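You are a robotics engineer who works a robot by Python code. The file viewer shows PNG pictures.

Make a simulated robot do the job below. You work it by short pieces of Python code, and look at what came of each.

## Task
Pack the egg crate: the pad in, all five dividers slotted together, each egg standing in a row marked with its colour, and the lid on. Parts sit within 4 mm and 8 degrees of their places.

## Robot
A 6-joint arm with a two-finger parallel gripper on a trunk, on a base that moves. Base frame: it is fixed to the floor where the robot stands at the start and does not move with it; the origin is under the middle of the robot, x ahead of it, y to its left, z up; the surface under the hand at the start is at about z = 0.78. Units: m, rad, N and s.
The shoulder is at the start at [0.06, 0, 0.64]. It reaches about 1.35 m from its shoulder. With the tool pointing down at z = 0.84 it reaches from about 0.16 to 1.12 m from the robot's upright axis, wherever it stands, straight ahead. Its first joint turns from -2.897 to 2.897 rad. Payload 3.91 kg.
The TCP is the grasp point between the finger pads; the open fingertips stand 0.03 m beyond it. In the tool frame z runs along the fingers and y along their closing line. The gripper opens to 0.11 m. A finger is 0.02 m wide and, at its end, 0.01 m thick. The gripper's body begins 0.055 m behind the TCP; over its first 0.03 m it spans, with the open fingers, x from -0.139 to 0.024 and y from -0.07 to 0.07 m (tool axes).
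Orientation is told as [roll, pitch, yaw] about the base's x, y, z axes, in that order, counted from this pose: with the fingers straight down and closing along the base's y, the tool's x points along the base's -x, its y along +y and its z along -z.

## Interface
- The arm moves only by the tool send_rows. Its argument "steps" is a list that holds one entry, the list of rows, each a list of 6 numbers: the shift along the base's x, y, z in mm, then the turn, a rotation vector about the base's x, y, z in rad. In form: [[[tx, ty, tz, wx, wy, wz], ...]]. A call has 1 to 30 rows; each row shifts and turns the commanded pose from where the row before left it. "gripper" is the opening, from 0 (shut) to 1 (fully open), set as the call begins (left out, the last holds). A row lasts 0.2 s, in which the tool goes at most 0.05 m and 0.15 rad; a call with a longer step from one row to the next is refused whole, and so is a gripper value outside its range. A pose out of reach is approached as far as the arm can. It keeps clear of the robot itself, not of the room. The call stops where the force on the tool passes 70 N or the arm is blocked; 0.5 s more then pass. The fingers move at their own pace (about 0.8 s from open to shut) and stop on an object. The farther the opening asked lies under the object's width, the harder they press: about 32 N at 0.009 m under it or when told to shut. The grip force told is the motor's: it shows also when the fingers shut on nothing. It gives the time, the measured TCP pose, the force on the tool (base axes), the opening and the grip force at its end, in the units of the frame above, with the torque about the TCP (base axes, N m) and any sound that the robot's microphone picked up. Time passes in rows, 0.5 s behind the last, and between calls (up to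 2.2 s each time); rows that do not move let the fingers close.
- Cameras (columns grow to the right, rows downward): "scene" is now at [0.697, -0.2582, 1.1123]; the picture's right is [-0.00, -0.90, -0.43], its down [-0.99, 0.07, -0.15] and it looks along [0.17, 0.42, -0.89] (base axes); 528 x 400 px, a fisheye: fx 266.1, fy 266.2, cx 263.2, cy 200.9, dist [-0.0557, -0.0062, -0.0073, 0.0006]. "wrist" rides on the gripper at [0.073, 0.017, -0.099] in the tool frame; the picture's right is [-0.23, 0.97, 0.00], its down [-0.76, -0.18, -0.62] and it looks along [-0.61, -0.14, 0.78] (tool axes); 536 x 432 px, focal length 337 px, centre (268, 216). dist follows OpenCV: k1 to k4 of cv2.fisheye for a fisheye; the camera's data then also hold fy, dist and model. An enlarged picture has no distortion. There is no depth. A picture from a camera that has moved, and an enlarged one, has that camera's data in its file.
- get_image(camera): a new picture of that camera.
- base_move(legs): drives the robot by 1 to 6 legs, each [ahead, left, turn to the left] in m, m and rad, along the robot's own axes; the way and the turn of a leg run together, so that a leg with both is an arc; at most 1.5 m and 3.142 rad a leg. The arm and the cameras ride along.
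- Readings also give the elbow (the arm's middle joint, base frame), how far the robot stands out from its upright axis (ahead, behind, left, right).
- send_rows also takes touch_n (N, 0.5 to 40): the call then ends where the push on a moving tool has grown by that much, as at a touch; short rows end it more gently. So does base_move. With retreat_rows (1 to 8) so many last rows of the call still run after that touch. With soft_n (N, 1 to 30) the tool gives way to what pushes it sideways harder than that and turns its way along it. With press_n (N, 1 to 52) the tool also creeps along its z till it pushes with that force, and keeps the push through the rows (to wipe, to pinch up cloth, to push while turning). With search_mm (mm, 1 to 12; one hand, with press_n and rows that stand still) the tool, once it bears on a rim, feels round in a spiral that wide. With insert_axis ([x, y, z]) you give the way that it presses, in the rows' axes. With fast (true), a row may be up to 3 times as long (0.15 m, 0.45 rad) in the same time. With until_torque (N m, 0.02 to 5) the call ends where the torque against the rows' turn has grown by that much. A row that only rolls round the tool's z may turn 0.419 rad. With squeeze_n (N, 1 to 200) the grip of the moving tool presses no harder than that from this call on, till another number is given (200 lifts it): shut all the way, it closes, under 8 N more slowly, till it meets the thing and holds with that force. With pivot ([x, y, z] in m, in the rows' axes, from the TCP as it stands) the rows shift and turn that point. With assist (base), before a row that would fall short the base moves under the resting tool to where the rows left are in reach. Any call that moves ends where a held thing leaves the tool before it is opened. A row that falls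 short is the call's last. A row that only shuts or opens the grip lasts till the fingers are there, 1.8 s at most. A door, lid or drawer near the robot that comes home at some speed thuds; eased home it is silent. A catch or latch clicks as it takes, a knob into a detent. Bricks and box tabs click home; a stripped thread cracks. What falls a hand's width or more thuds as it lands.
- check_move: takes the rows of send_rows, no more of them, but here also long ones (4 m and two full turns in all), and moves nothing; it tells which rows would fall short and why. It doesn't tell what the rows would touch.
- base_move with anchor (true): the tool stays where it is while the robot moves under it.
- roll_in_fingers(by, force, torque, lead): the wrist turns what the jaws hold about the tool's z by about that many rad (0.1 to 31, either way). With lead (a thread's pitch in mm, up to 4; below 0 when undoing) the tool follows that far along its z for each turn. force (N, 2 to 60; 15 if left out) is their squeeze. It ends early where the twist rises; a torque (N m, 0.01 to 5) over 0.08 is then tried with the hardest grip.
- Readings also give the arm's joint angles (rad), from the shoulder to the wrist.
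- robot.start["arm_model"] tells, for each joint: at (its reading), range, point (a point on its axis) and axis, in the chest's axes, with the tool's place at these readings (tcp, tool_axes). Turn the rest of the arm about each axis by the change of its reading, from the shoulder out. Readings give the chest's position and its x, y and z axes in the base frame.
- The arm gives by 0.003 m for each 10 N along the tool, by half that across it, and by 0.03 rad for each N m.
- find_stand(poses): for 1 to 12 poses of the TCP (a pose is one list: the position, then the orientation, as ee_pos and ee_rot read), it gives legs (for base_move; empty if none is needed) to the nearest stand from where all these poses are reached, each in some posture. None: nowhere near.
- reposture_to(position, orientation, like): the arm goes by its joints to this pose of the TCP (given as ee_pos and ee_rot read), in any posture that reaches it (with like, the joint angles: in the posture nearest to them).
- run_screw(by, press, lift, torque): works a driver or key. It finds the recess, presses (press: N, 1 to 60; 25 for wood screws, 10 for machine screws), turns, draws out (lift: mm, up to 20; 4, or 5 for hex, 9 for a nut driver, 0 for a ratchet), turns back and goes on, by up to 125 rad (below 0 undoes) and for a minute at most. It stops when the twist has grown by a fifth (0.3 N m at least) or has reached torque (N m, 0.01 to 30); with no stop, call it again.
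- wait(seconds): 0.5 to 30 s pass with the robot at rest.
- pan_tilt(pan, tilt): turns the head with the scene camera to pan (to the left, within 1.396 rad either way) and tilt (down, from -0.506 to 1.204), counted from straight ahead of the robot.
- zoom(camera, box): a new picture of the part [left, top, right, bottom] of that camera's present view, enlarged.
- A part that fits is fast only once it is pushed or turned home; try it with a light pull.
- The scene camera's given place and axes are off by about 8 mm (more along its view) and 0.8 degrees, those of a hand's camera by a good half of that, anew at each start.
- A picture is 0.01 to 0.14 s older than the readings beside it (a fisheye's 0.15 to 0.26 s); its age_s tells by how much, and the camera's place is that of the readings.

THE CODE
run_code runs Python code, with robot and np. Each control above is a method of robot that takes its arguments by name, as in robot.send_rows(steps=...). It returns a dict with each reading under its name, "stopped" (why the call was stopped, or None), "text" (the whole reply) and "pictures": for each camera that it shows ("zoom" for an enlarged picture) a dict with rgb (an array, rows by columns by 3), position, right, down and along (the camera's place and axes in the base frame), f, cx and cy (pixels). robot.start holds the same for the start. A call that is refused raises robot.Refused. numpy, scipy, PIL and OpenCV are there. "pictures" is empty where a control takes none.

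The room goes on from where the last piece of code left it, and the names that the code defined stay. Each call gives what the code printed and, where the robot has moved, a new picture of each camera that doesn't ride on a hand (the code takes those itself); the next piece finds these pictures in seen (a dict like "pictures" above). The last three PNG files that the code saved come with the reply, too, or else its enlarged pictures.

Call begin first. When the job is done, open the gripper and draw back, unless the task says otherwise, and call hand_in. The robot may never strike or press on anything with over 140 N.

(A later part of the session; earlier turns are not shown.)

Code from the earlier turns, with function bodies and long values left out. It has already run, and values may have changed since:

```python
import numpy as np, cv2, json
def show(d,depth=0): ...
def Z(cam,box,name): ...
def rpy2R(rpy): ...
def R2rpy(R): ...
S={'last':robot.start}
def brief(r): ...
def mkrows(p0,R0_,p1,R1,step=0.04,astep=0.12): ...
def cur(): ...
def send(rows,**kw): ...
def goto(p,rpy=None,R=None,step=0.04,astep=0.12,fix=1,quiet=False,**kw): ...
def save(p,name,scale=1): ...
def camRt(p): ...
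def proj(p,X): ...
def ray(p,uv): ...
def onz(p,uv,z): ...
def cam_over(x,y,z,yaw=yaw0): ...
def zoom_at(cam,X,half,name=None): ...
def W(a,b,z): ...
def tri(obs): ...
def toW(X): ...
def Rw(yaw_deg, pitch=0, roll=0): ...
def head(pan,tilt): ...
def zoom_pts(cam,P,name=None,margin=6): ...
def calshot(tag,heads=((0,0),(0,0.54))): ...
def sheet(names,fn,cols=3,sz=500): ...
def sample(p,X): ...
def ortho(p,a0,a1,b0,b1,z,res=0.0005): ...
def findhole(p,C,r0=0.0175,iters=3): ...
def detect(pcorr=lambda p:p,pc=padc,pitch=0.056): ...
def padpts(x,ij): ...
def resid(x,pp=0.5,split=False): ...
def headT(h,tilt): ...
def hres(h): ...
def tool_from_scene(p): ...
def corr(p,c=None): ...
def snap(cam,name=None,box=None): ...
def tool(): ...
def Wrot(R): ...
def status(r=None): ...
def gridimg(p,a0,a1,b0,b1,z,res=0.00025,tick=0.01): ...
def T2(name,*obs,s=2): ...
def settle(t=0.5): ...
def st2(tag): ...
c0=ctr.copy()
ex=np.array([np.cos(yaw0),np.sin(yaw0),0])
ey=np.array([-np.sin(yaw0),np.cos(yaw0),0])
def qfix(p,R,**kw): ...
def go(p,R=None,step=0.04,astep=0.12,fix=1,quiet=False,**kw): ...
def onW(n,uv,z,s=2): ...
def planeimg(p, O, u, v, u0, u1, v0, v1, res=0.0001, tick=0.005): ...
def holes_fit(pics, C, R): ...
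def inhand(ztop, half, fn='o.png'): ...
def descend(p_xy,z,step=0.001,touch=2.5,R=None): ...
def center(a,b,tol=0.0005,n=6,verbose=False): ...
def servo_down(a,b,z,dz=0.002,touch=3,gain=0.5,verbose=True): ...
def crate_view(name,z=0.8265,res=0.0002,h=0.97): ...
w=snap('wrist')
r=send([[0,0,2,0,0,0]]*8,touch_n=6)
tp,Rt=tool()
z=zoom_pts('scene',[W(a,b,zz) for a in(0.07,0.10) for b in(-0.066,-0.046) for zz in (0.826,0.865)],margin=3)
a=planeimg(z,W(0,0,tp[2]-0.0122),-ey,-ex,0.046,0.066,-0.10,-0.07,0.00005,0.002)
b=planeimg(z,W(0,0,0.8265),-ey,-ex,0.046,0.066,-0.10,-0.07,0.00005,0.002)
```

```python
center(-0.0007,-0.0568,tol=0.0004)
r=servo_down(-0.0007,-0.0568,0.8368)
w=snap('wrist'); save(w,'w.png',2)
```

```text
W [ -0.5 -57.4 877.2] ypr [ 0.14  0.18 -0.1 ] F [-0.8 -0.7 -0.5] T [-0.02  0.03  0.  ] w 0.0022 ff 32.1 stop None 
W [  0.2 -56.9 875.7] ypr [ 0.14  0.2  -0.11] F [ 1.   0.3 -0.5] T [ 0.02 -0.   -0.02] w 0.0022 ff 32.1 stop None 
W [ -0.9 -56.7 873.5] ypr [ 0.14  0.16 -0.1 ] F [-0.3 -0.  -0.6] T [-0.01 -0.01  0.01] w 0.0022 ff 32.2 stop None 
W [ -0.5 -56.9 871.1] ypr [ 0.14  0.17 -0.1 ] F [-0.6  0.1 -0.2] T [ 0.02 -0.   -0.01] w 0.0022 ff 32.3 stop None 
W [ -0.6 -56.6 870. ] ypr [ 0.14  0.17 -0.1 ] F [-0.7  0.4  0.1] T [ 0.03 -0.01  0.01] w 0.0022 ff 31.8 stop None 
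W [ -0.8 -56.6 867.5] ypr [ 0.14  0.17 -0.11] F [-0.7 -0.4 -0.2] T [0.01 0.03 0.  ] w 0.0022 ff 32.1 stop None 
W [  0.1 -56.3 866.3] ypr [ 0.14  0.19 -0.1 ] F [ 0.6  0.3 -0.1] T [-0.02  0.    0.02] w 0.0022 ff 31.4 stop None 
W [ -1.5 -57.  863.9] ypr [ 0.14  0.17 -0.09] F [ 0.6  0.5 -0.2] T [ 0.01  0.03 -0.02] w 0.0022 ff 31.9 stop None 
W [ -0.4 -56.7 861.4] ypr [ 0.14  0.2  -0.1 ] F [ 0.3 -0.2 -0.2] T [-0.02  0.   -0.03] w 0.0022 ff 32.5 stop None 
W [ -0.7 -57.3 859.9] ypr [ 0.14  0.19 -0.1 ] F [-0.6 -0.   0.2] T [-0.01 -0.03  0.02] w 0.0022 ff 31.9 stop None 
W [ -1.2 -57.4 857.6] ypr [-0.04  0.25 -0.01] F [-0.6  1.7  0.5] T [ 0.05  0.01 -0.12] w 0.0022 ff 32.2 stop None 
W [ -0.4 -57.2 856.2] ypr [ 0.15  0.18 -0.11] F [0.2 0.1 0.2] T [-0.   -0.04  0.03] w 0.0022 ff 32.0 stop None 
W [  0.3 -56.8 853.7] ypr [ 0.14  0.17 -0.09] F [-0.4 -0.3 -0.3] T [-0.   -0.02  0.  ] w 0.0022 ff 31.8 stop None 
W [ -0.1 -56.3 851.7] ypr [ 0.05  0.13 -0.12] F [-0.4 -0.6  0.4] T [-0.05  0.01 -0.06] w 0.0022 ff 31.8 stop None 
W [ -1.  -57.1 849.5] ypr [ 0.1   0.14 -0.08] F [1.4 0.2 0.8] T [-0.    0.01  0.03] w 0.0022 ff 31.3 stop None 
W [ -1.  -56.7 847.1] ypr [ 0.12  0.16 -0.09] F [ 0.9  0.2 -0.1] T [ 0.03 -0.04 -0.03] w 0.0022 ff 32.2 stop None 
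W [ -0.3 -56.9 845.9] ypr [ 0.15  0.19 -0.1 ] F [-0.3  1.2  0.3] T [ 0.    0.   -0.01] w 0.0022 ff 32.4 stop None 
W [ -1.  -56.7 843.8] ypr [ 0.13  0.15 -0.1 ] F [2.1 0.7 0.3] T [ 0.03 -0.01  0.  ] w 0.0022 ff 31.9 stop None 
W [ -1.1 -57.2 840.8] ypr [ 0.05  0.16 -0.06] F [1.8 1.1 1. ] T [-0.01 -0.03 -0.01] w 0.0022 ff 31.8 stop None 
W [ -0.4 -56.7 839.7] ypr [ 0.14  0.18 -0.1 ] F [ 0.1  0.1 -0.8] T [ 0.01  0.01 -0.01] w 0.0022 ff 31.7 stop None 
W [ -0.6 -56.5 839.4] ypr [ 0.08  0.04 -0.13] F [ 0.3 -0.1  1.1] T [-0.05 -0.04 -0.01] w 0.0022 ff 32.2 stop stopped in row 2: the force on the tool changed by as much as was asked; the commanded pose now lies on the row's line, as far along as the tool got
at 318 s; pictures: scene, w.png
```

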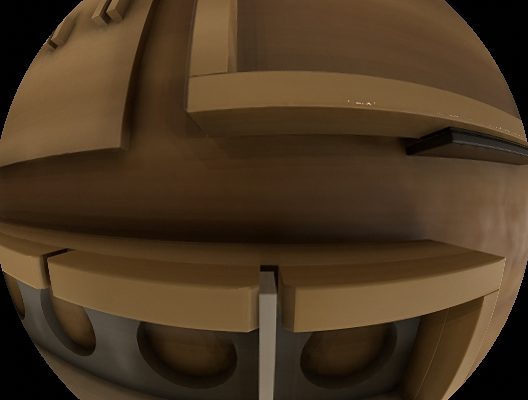

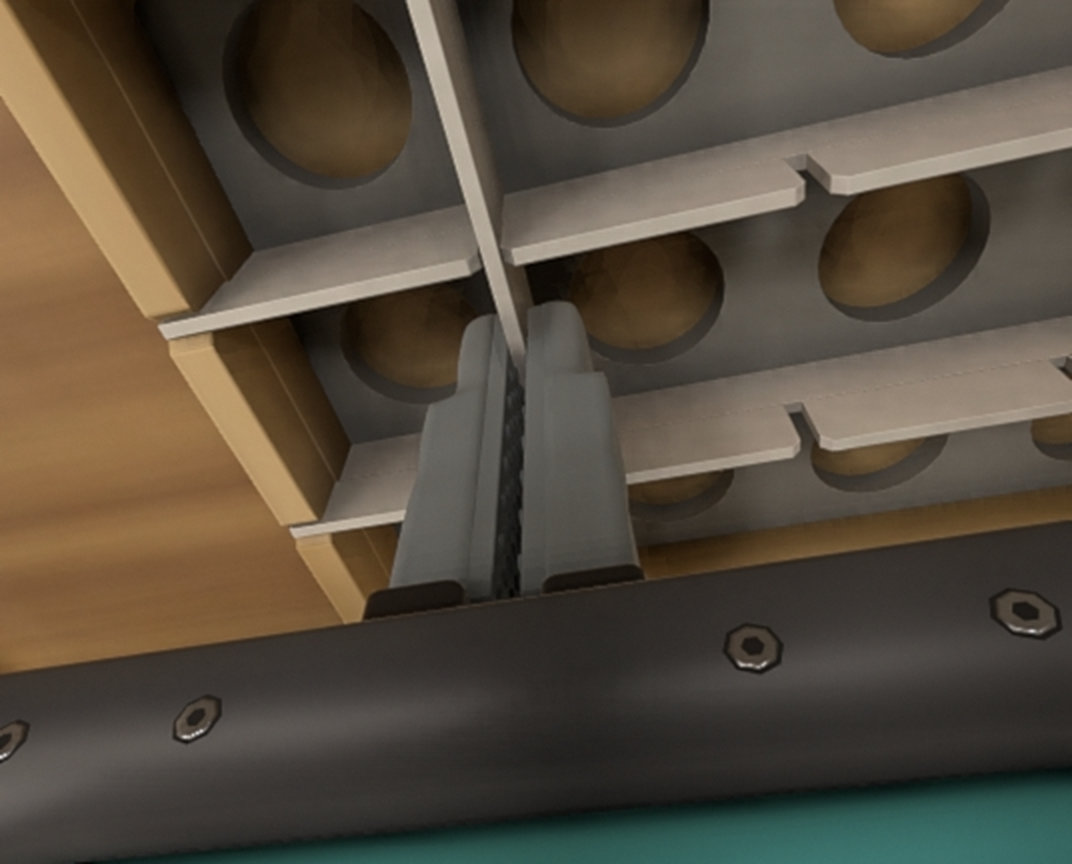

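```python
send([[0]*6]*5,gripper=0.14); status()
go(W(0,-0.056,0.93),Rw(0),step=0.01,fix=0)
for yb in (90,-90):
    go(np.array([0.66,0.42,1.0]),rpy2R([0,0,0]),fix=0,quiet=True)
    go(np.array([0.66,0.42,1.0]),rpy2R([0,0,np.radians(yb)]),fix=0,quiet=True); settle()
    print(yb,S['r']['ee_pos'],S['r']['stands out'],S['r']['stands out'][0]-0.0011-S['r']['ee_pos'][0])
```

```text
W [  0.5 -56.2 839.4] ypr [ 0.1   0.61 -0.14] F [-0.  -0.2  0.1] T [ 0.   -0.01  0.  ] w 0.0151 ff 0.2 stop None 
W [ -1.6 -56.8 930.3] ypr [ 0.1  -0.33  0.35] F [-0.5 -0.9  0.8] T [-0.01 -0.01 -0.01] w 0.0151 ff 0.0 stop None 
90 [0.6613, 0.4173, 1.0003] [0.721, 0.305, 0.545, 0.305] 0.058599999999999985
-90 [0.6606, 0.4197, 0.9997] [0.72, 0.305, 0.521, 0.305] 0.05830000000000002
at 336 s; pictures: scene
```

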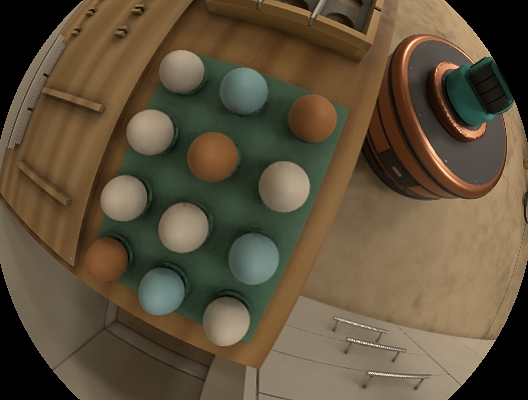

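```python
head(0,0.54)
go(W(0.2,0.395,0.95),Rw(-90),fix=0)
go(W(0.30,0.395,0.89),Rw(-90),step=0.02,fix=1)
go(W(0.3201,0.395,0.87),Rw(-90),step=0.004,touch_n=3,fix=0)
go(W(0.3201,0.395,0.833),Rw(-90),step=0.004,touch_n=3)
center(0.3201,0.395)
w=snap('wrist'); save(w,'w.png',2); s=snap('scene'); save(s,'s.png',2)
```

```text
W [199.9 392.6 950.1] ypr [-90.06  -0.01  -0.29] F [-0.5 -0.4 -0.6] T [0.02 0.02 0.02] w 0.0151 ff 0.0 stop None 
W [300.  395.7 891. ] ypr [-90.06  -0.1    0.2 ] F [ 0.6 -0.1 -0.2] T [0.   0.   0.02] w 0.0151 ff 0.0 stop None 
W [320.  394.4 870. ] ypr [-90.07  -0.12   0.16] F [0.3 0.4 0.3] T [ 0.01  0.01 -0.03] w 0.0151 ff 0.1 stop None 
W [321.2 394.4 833.3] ypr [-90.06  -0.28   0.09] F [0.6 0.4 0. ] T [0.01 0.   0.  ] w 0.0151 ff 0.1 stop None 
W [320.5 394.7 832.9] ypr [-90.06  -0.28   0.09] F [ 0.5  0.1 -0.7] T [0.02 0.01 0.01] w 0.0151 ff 0.0 stop None
at 349 s; pictures: scene, w.png, s.png
```

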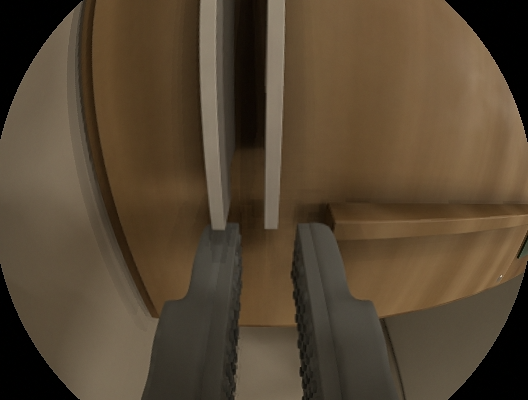

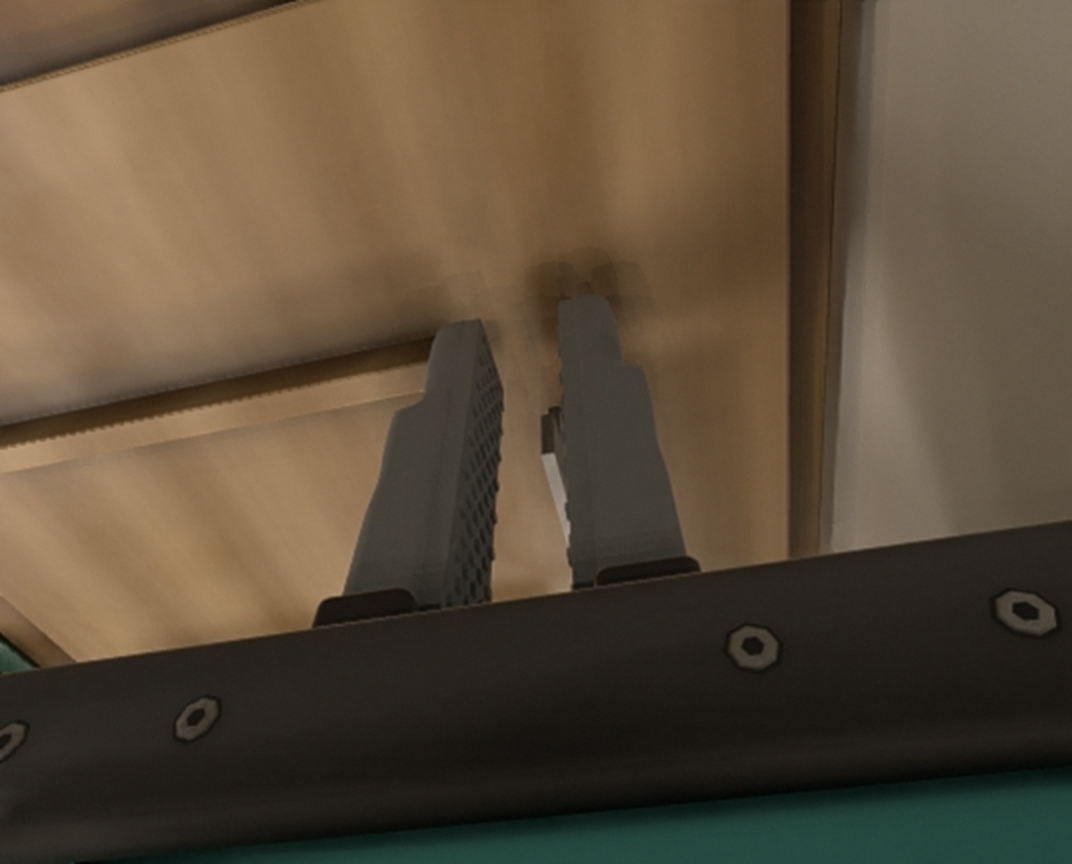

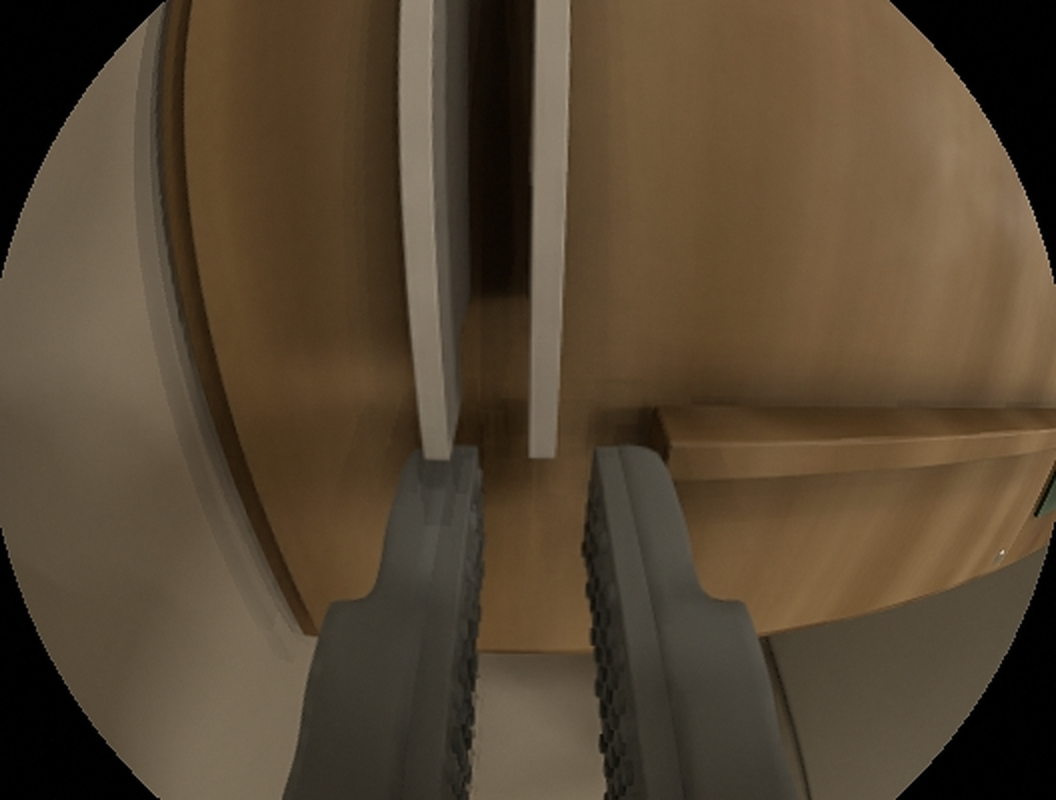

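```python
def slide(b1,a=0.3203,z=0.833,step=0.001):
    p0,_=tool(); d=W(a,b1,z)-p0; n=int(np.ceil(np.linalg.norm(d)/step))
    r=send([list(d/n*1000)+[0,0,0]]*n,touch_n=3); status()
slide(0.371)
s=snap('scene'); save(s,'s.png',2)
tp,_=tool(); save(gridimg(s,0.29,0.36,tp@ey-c0@ey-0.08,tp@ey-c0@ey+0.02,0.8185,0.0001),'o.png')
```

```text
W [319.3 372.2 833.9] ypr [-90.06  -0.29   0.07] F [ 0.2  0.1 -1. ] T [ 0.03  0.03 -0.01] w 0.0151 ff 0.0 stop None
at 354 s; pictures: scene, s.png, o.png
```

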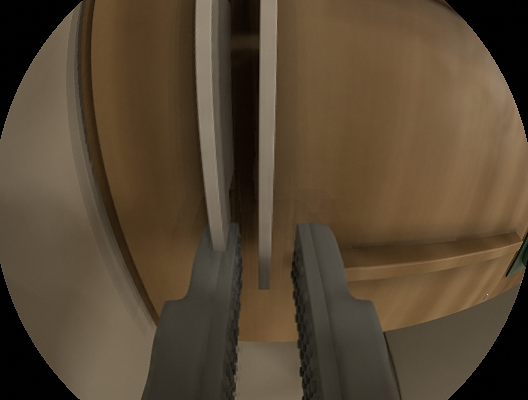

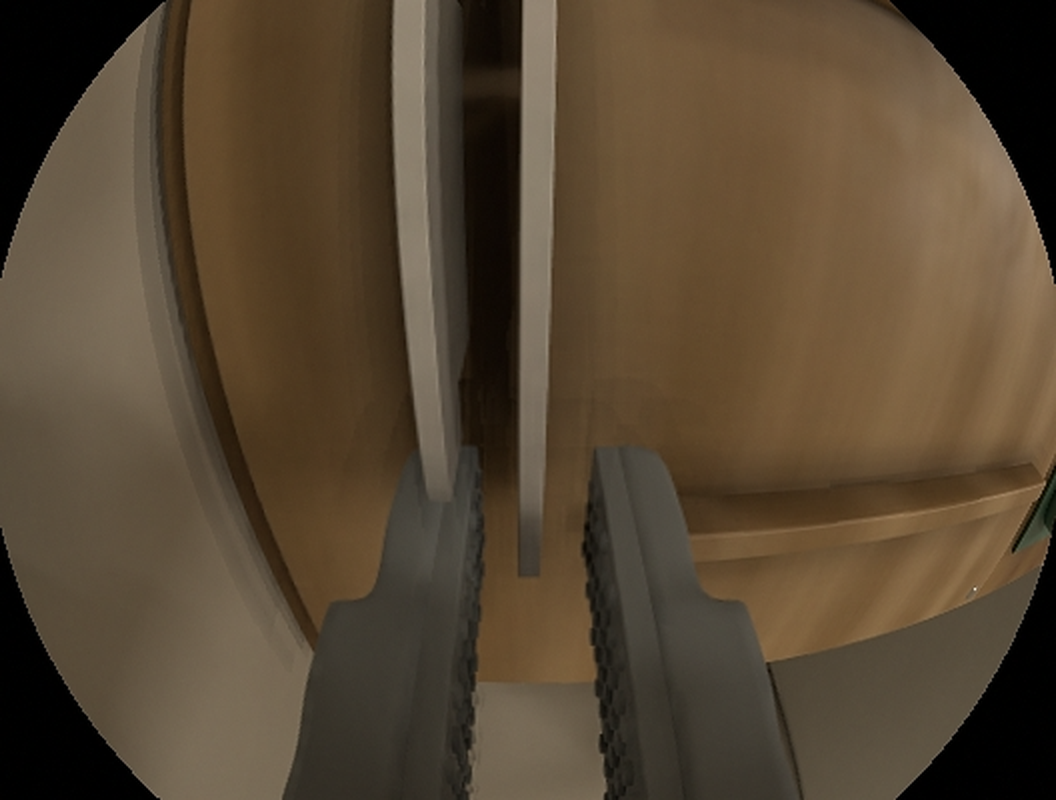

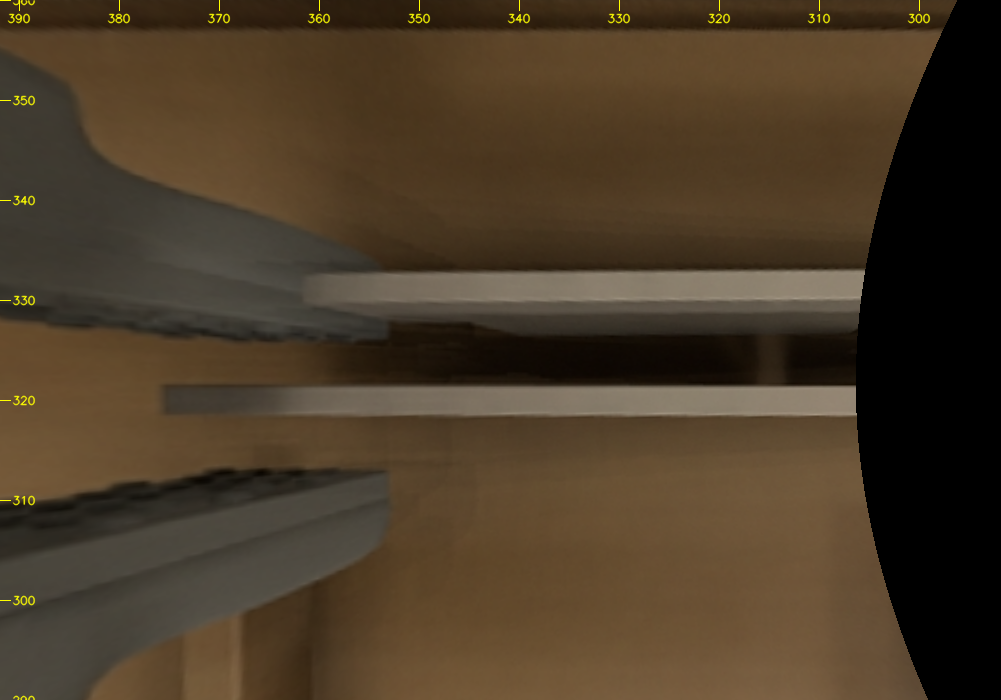

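```python
def strip_now():
    s=snap('scene'); tp,_=tool(); b=toW(tp)[1]; return gridimg(s,0.305,0.35,b-0.075,b+0.015,0.8185,0.0001)
ims=[]
for b in (0.351,0.331):
    slide(b,0.3207); ims.append(strip_now())
h=min(i.shape[1] for i in ims); save(np.vstack([i[:,:h] for i in ims]),'o.png')
```

```text
W [321.9 350.6 831.6] ypr [-90.07  -0.26   0.09] F [-0.3 -0.3 -0.5] T [ 0.02 -0.02  0.  ] w 0.0151 ff 0.0 stop None 
W [320.  331.2 833.9] ypr [-90.05  -0.27   0.09] F [-0.5 -0.2 -0.8] T [-0.01  0.01  0.02] w 0.0151 ff 0.1 stop None
at 363 s; pictures: scene, o.png
```

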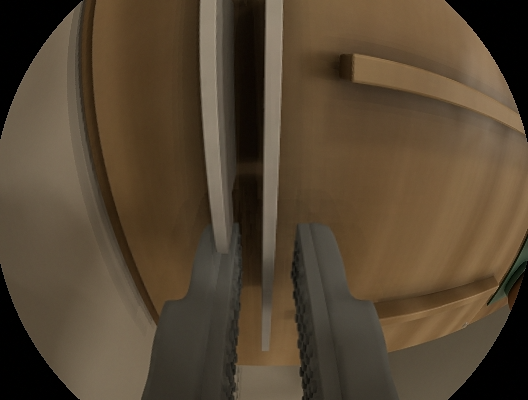

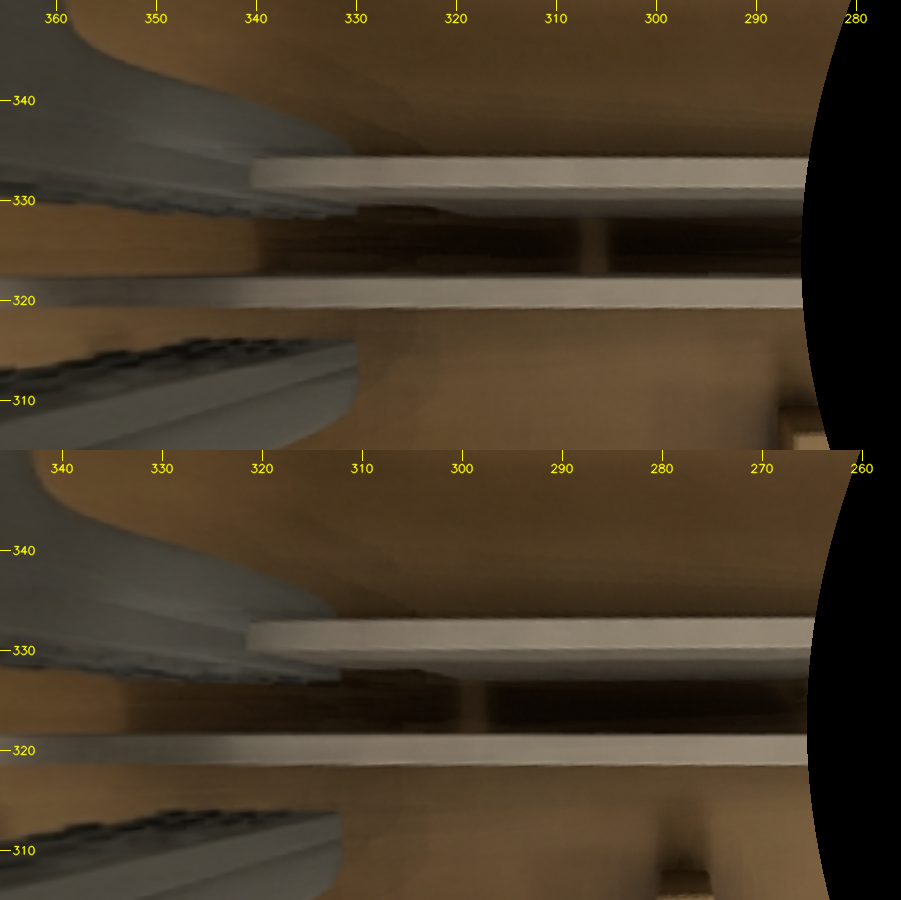

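```python
ims=[]
for b in (0.305,0.279):
    slide(b,0.3205); ims.append(strip_now())
slide(0.2847,0.3203); ims.append(strip_now())
h=min(i.shape[1] for i in ims); save(np.vstack([i[:,:h] for i in ims]),'o.png')
```

```text
W [319.7 304.6 834.4] ypr [-90.07  -0.27   0.09] F [ 0.8 -0.   1.2] T [-0.02  0.    0.  ] w 0.0151 ff 0.0 stop None 
W [321.2 279.6 831.3] ypr [-90.07  -0.26   0.08] F [-0.2  0.5  0.1] T [-0.01  0.01 -0.01] w 0.0151 ff 0.1 stop None 
W [319.9 285.1 832.5] ypr [-90.05  -0.28   0.08] F [-0.6  0.3  1.2] T [ 0.04  0.02 -0.03] w 0.0151 ff 0.1 stop None
at 376 s; pictures: scene, o.png
```

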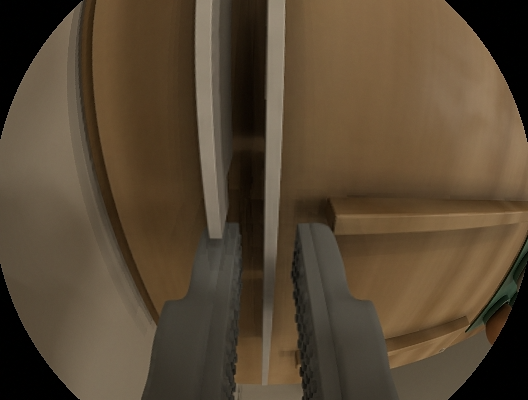

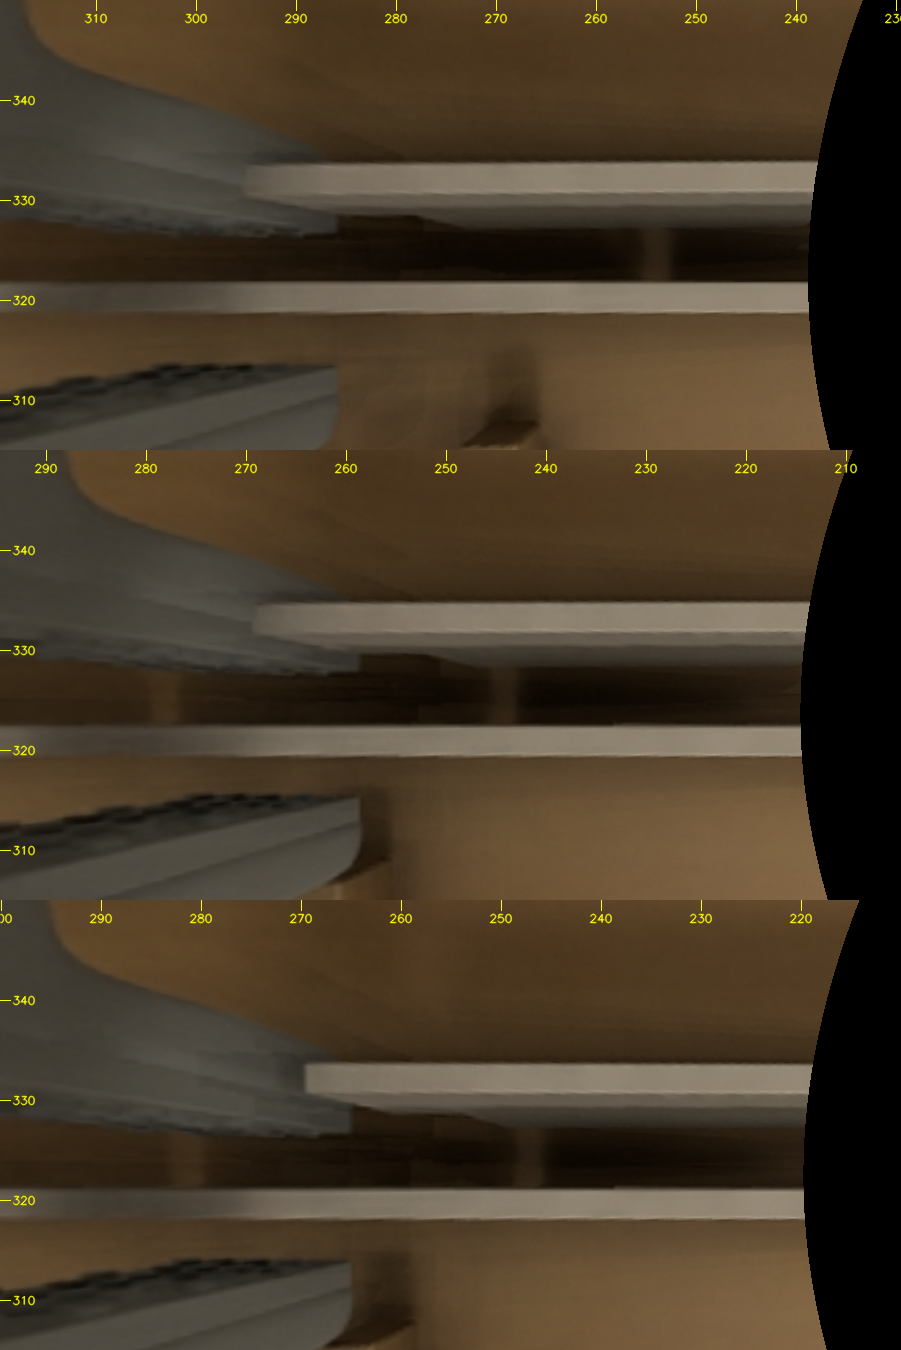

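```python
r=send([[0]*6]*8,gripper=0); status()
zg=tool()[0][2]
r=send([[0,0,2,0,0,0]]*18,touch_n=5); status()
assert not r['stopped']
s=snap('scene'); save(s,'s.png',2)
go(W(0.29,0.285,0.93),Rw(-90),fix=0,quiet=True,step=0.015)
go(W(0.10,0.10,0.93),Rw(-90),fix=0,quiet=True)
go(W(0.0,0.0,0.93),Rw(0),fix=0,quiet=True)
go(W(0.0,0.0,0.878),Rw(0),step=0.015)
ztop=zg-0.8185
inhand(ztop,0.092)
def relview(b,ztop,fn='o2.png'):
    tp,Rt=tool()
    z=zoom_pts('scene',[W(a,b+db,zz) for a in(0.07,0.10) for db in(-0.01,0.01) for zz in (0.826,0.865)],margin=3)
    a_=planeimg(z,W(0,0,tp[2]-ztop),-ey,-ex,-b-0.01,-b+0.01,-0.10,-0.07,0.00005,0.002)
    b_=planeimg(z,W(0,0,0.8265),-ey,-ex,-b-0.01,-b+0.01,-0.10,-0.07,0.00005,0.002)
    save(np.hstack([a_,b_]),fn,1.3); status()
relview(0,ztop)
```

```text
W [319.8 285.3 833. ] ypr [-90.06  -0.33   0.51] F [0.7 0.7 2.1] T [ 0.04 -0.01  0.01] w 0.0018 ff 32.2 stop None 
W [320.1 284.8 868.9] ypr [-90.05  -0.38   0.5 ] F [-0.1  0.4 -0.3] T [0.   0.   0.01] w 0.0018 ff 32.1 stop None 
W [  0.6  -0.1 878.3] ypr [ 0.12 -0.1  -0.12] F [ 0.4 -0.2 -0.3] T [-0.02  0.01 -0.01] w 0.0018 ff 31.6 stop None 
W [  0.3   0.2 878.5] ypr [ 0.13 -0.07 -0.12] F [-1.  -0.5  0.6] T [-0.03 -0.04  0.01] w 0.0018 ff 31.9 stop None
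at 395 s; pictures: scene, s.png, o.png, o2.png
```

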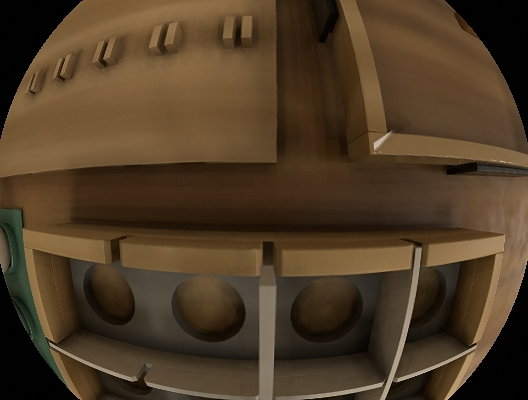

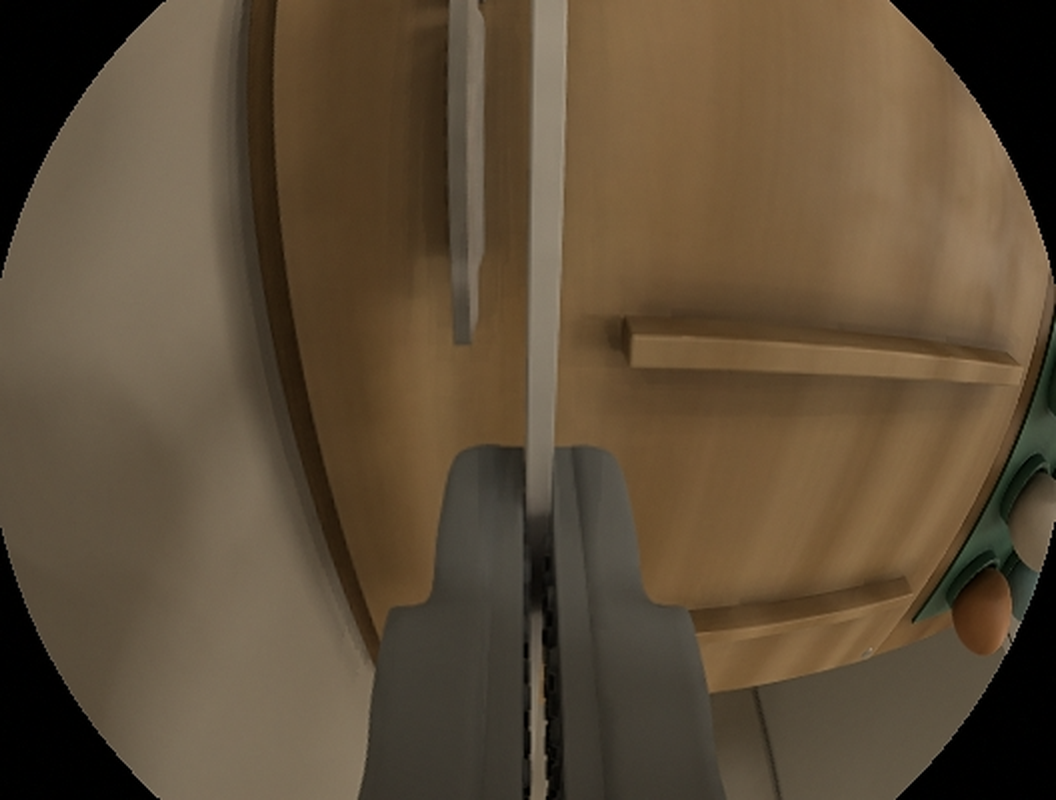

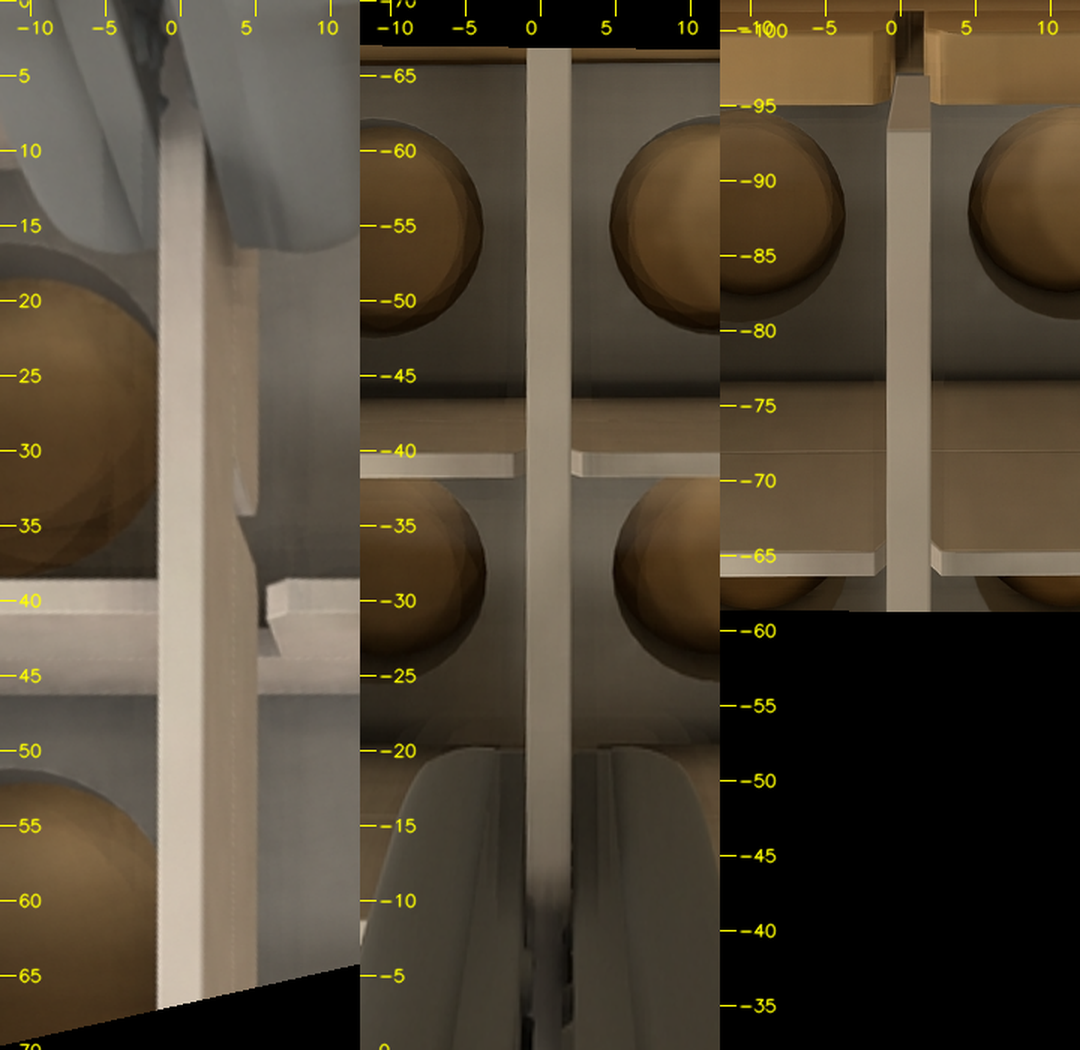

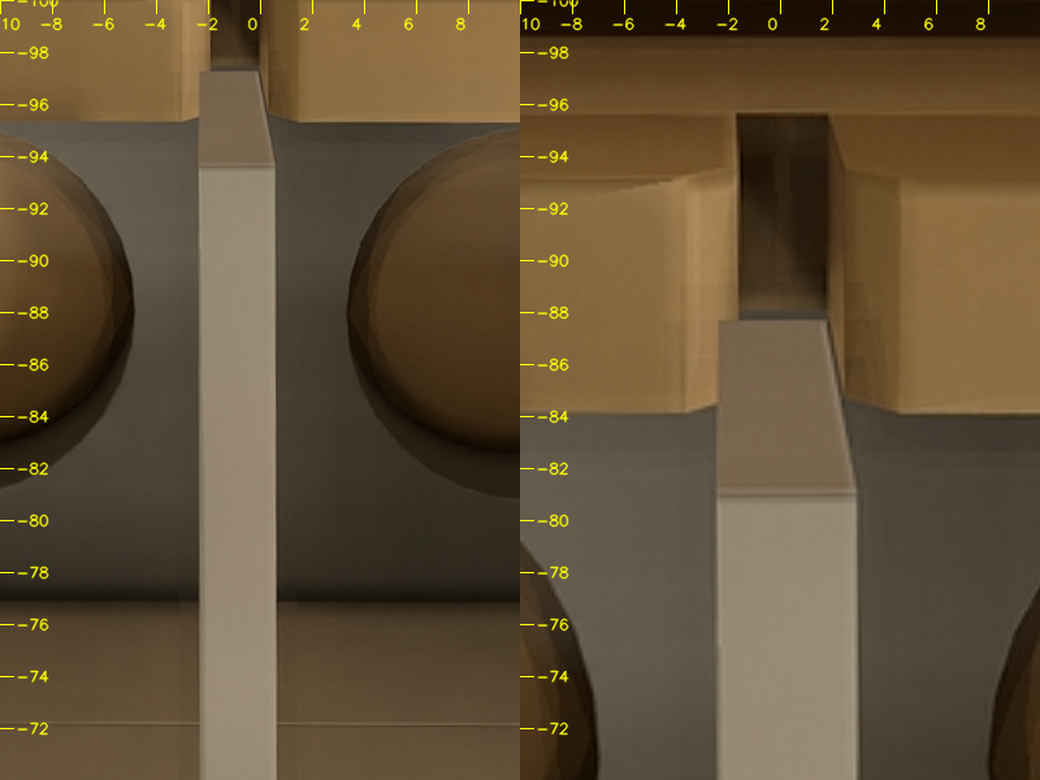

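```python
center(-0.0011,-0.0008,tol=0.0004)
r=servo_down(-0.0011,-0.0008,0.8385)
w=snap('wrist'); save(w,'w.png',2)
```

```text
W [ -1.   -0.6 878.5] ypr [ 0.13 -0.1  -0.11] F [ 0.  -0.1 -0.2] T [ 0.02 -0.   -0.01] w 0.0018 ff 32.4 stop None 
W [ -0.2  -0.1 877.1] ypr [ 0.12 -0.06 -0.12] F [-0.5  0.4  0. ] T [ 0.03 -0.02  0.  ] w 0.0018 ff 32.3 stop None 
W [ -0.8  -0.3 874.6] ypr [ 0.13 -0.08 -0.11] F [ 0.   1.5 -0.4] T [ 0.    0.   -0.01] w 0.0018 ff 31.9 stop None 
W [ -1.    0.1 872.3] ypr [ 0.13 -0.09 -0.12] F [-0.4  0.   0.6] T [-0.01  0.03  0.01] w 0.0018 ff 31.5 stop None 
W [ -0.3  -1.1 870.6] ypr [ 0.13 -0.09 -0.11] F [-0.4 -0.1 -0.5] T [ 0.03 -0.01 -0.01] w 0.0018 ff 32.4 stop None 
W [ -0.6  -0.2 868.2] ypr [ 0.12 -0.08 -0.12] F [ 0.   0.4 -1.2] T [-0.01 -0.01  0.06] w 0.0018 ff 32.4 stop None 
W [ -1.2  -0.4 865.8] ypr [ 0.13 -0.06 -0.12] F [-0.   0.1 -0.4] T [ 0.   -0.03  0.  ] w 0.0018 ff 31.6 stop None 
W [ -1.4  -0.2 864.7] ypr [ 0.12 -0.06 -0.13] F [0.5 0.  0.8] T [-0.01 -0.03  0.01] w 0.0018 ff 32.2 stop None 
W [ -1.   -1.3 862. ] ypr [ 0.13 -0.06 -0.11] F [ 0.4 -0.7  0.2] T [-0.01 -0.   -0.02] w 0.0018 ff 32.0 stop None 
W [ -1.6  -0.7 860.7] ypr [ 0.12 -0.06 -0.13] F [-0.5  0.2 -0.1] T [ 0.02 -0.01  0.  ] w 0.0018 ff 32.5 stop None 
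W [ -1.   -0.2 858.2] ypr [ 0.13 -0.06 -0.12] F [ 0.2 -0.5  0.2] T [-0.03 -0.01  0.  ] w 0.0018 ff 32.0 stop None 
W [ -1.1  -1.  855.7] ypr [ 0.13 -0.09 -0.11] F [ 0.3 -0.5 -0.4] T [0.01 0.04 0.  ] w 0.0018 ff 32.6 stop None 
W [ -1.3  -0.8 854.6] ypr [ 0.12 -0.08 -0.12] F [-0.8 -0.7 -0.3] T [ 0.03  0.   -0.02] w 0.0018 ff 31.4 stop None 
W [ -1.7  -1.  852.6] ypr [ 0.1  -0.07 -0.09] F [-0.7  0.3  0.2] T [0.   0.   0.02] w 0.0018 ff 32.1 stop None 
W [ -1.2  -0.5 850.4] ypr [ 0.12 -0.09 -0.12] F [-0.3 -1.   0.7] T [ 0.   -0.01  0.02] w 0.0018 ff 31.9 stop None 
W [ -1.4  -1.  849.4] ypr [ 0.08 -0.06 -0.09] F [0.  0.  0.6] T [ 0.01  0.05 -0.04] w 0.0018 ff 32.0 stop None 
W [ -0.5  -0.7 847. ] ypr [ 0.13 -0.06 -0.12] F [0.4 0.8 0.8] T [ 0.    0.02 -0.03] w 0.0018 ff 32.0 stop None 
W [ -0.   -1.  844.8] ypr [ 0.09 -0.04 -0.1 ] F [ 0.1  0.1 -0.3] T [0.   0.02 0.  ] w 0.0018 ff 32.1 stop None 
W [ -1.4  -1.4 842.6] ypr [-0.03 -0.02 -0.06] F [ 0.5  1.7 -0.8] T [ 0.01  0.05 -0.08] w 0.0018 ff 31.8 stop None 
W [ -1.4  -1.  841.4] ypr [ 0.11 -0.18 -0.11] F [-0.2  0.8  0.1] T [-0.02 -0.03  0.01] w 0.0018 ff 32.1 stop None 
W [ -0.8  -0.5 841.3] ypr [ 0.08 -0.23 -0.14] F [ 0.3 -0.4  0.9] T [-0.01 -0.07  0.05] w 0.0018 ff 31.7 stop stopped in row 2: the force on the tool changed by as much as was asked; the commanded pose now lies on the row's line, as far along as the tool got
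at 411 s; pictures: scene, w.png
```

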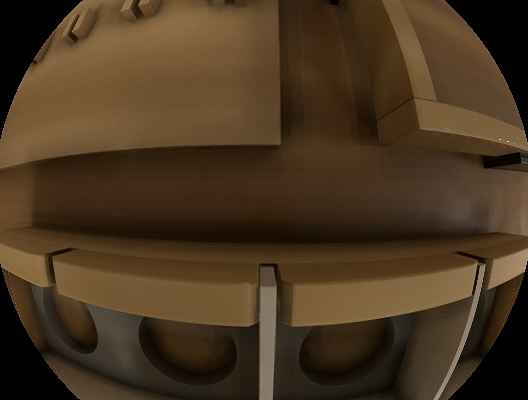

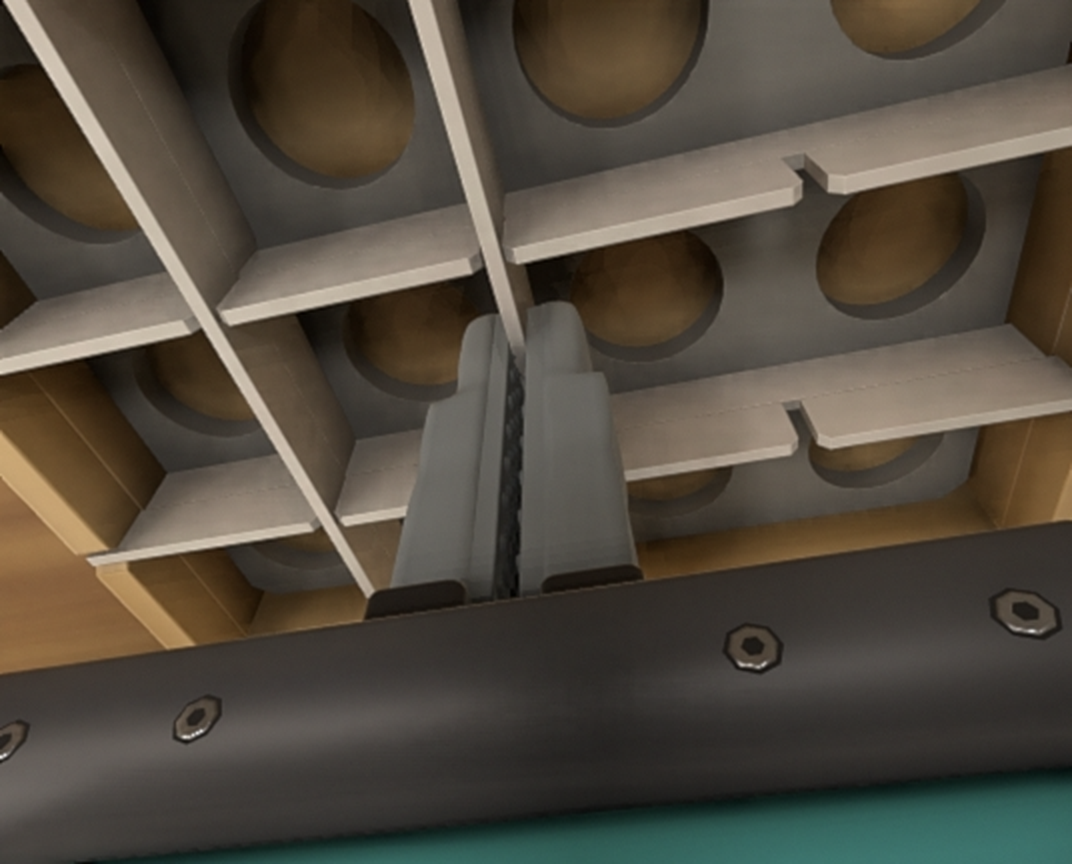

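```python
send([[0]*6]*5,gripper=0.14); status()
go(W(-0.001,0,0.93),Rw(0),step=0.01,fix=0)
go(W(0.17,0.177,0.95),Rw(0),fix=0); settle()
z=zoom_pts('scene',[W(a,b,0.8187) for a in(0.25,0.40) for b in(0.07,0.285)],'d2',0)
save(gridimg(z,0.29,0.39,0.07,0.285,0.8185,0.00015),'o.png')
```

```text
W [ -1.1  -0.4 841.3] ypr [ 0.09 -0.17  0.34] F [ 0.5 -0.4  0.3] T [-0.01 -0.05  0.  ] w 0.0157 ff 0.0 stop None 
W [ -1.2  -1.3 929.5] ypr [ 0.09 -0.13 -0.18] F [ 0.  -0.5  0.2] T [0.01 0.06 0.  ] w 0.0157 ff 0.0 stop None 
W [168.8 179.5 951.5] ypr [ 0.08  0.09 -0.03] F [-0.3 -0.8 -1. ] T [-0.03 -0.01  0.  ] w 0.0157 ff 0.0 stop None
at 418 s; pictures: scene, o.png
```

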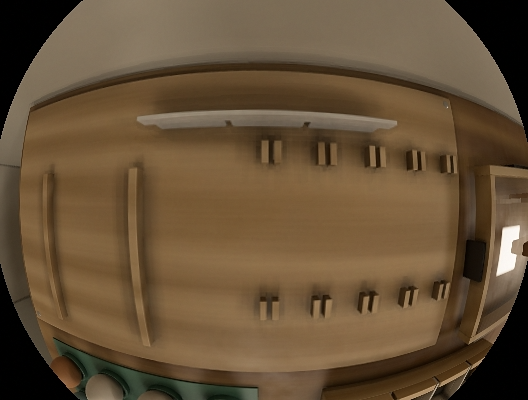

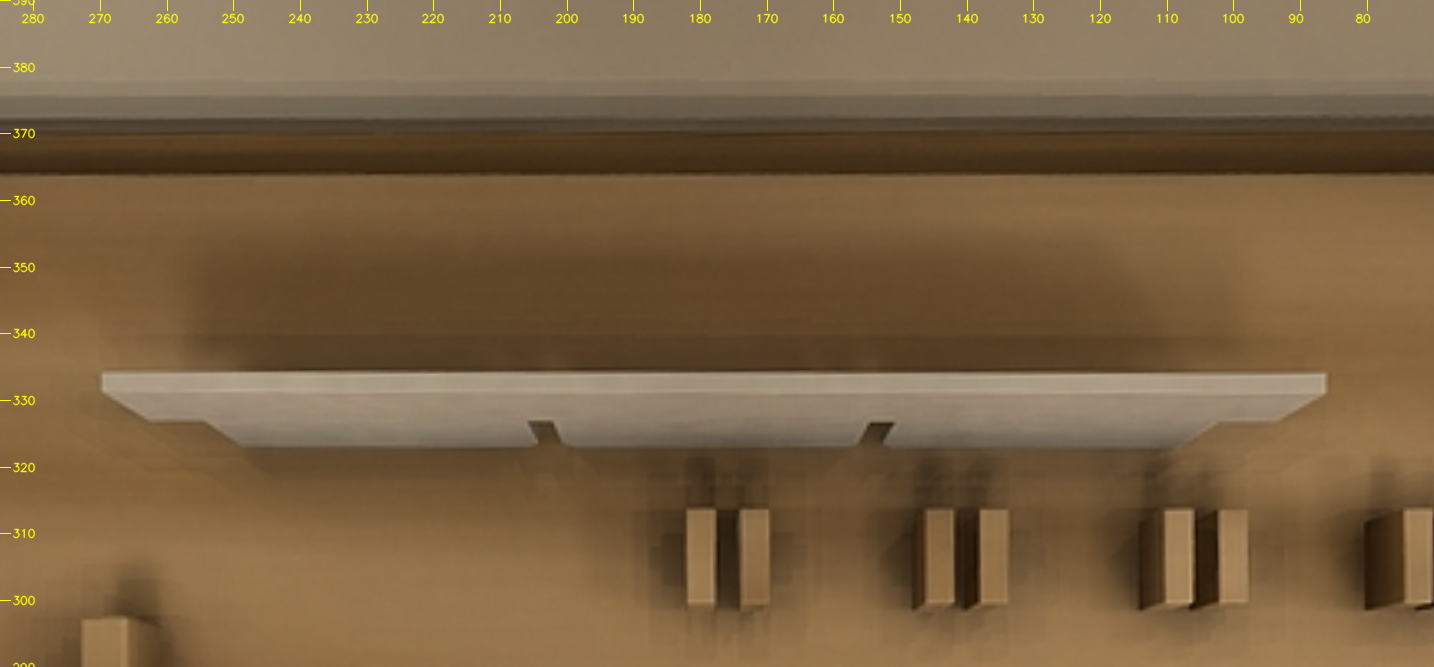

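```python
head(0,0.54)
Rl=Rw(-90,0,np.radians(7)); zt=Rl[:,2]
go(W(0.2,0.178,0.95),Rl,fix=0,gripper=0.17)
P=W(0.3326-(0.8345-0.7885)*np.tan(np.radians(7)),0.1778,0.8345)
go(P-zt*0.06-ex*0.02,Rl,step=0.02)
go(P-zt*0.03,Rl,step=0.004,touch_n=3)
s=snap('scene'); save(s,'s.png',2)
go(P,Rl,step=0.003,touch_n=3,fix=0)
center(*toW(P)[:2])
s=snap('scene'); save(s,'s2.png',2)
```

```text
W [202.5 175.5 948.1] ypr [-90.01   0.16   6.93] F [0.1 0.4 0.3] T [-0.02  0.04  0.02] w 0.0188 ff 0.1 stop None 
W [299.1 177.4 894.2] ypr [-89.98   0.09   7.21] F [-0.5 -1.  -0.4] T [0.01 0.03 0.  ] w 0.0188 ff 0.2 stop None 
W [323.  177.8 864.3] ypr [-89.98   0.01   7.12] F [ 0.2 -0.5  0.4] T [ 0.02 -0.04  0.01] w 0.0188 ff 0.1 stop None 
W [326.7 178.4 835.9] ypr [-89.98   0.01   7.09] F [-0.2 -0.1  0.5] T [0.   0.02 0.  ] w 0.0188 ff 0.1 stop None 
W [327.1 177.6 835.7] ypr [-89.98   0.01   7.08] F [-1.1 -0.5  0.5] T [ 0.03 -0.01 -0.01] w 0.0188 ff 0.1 stop None
at 434 s; pictures: scene, s.png, s2.png
```

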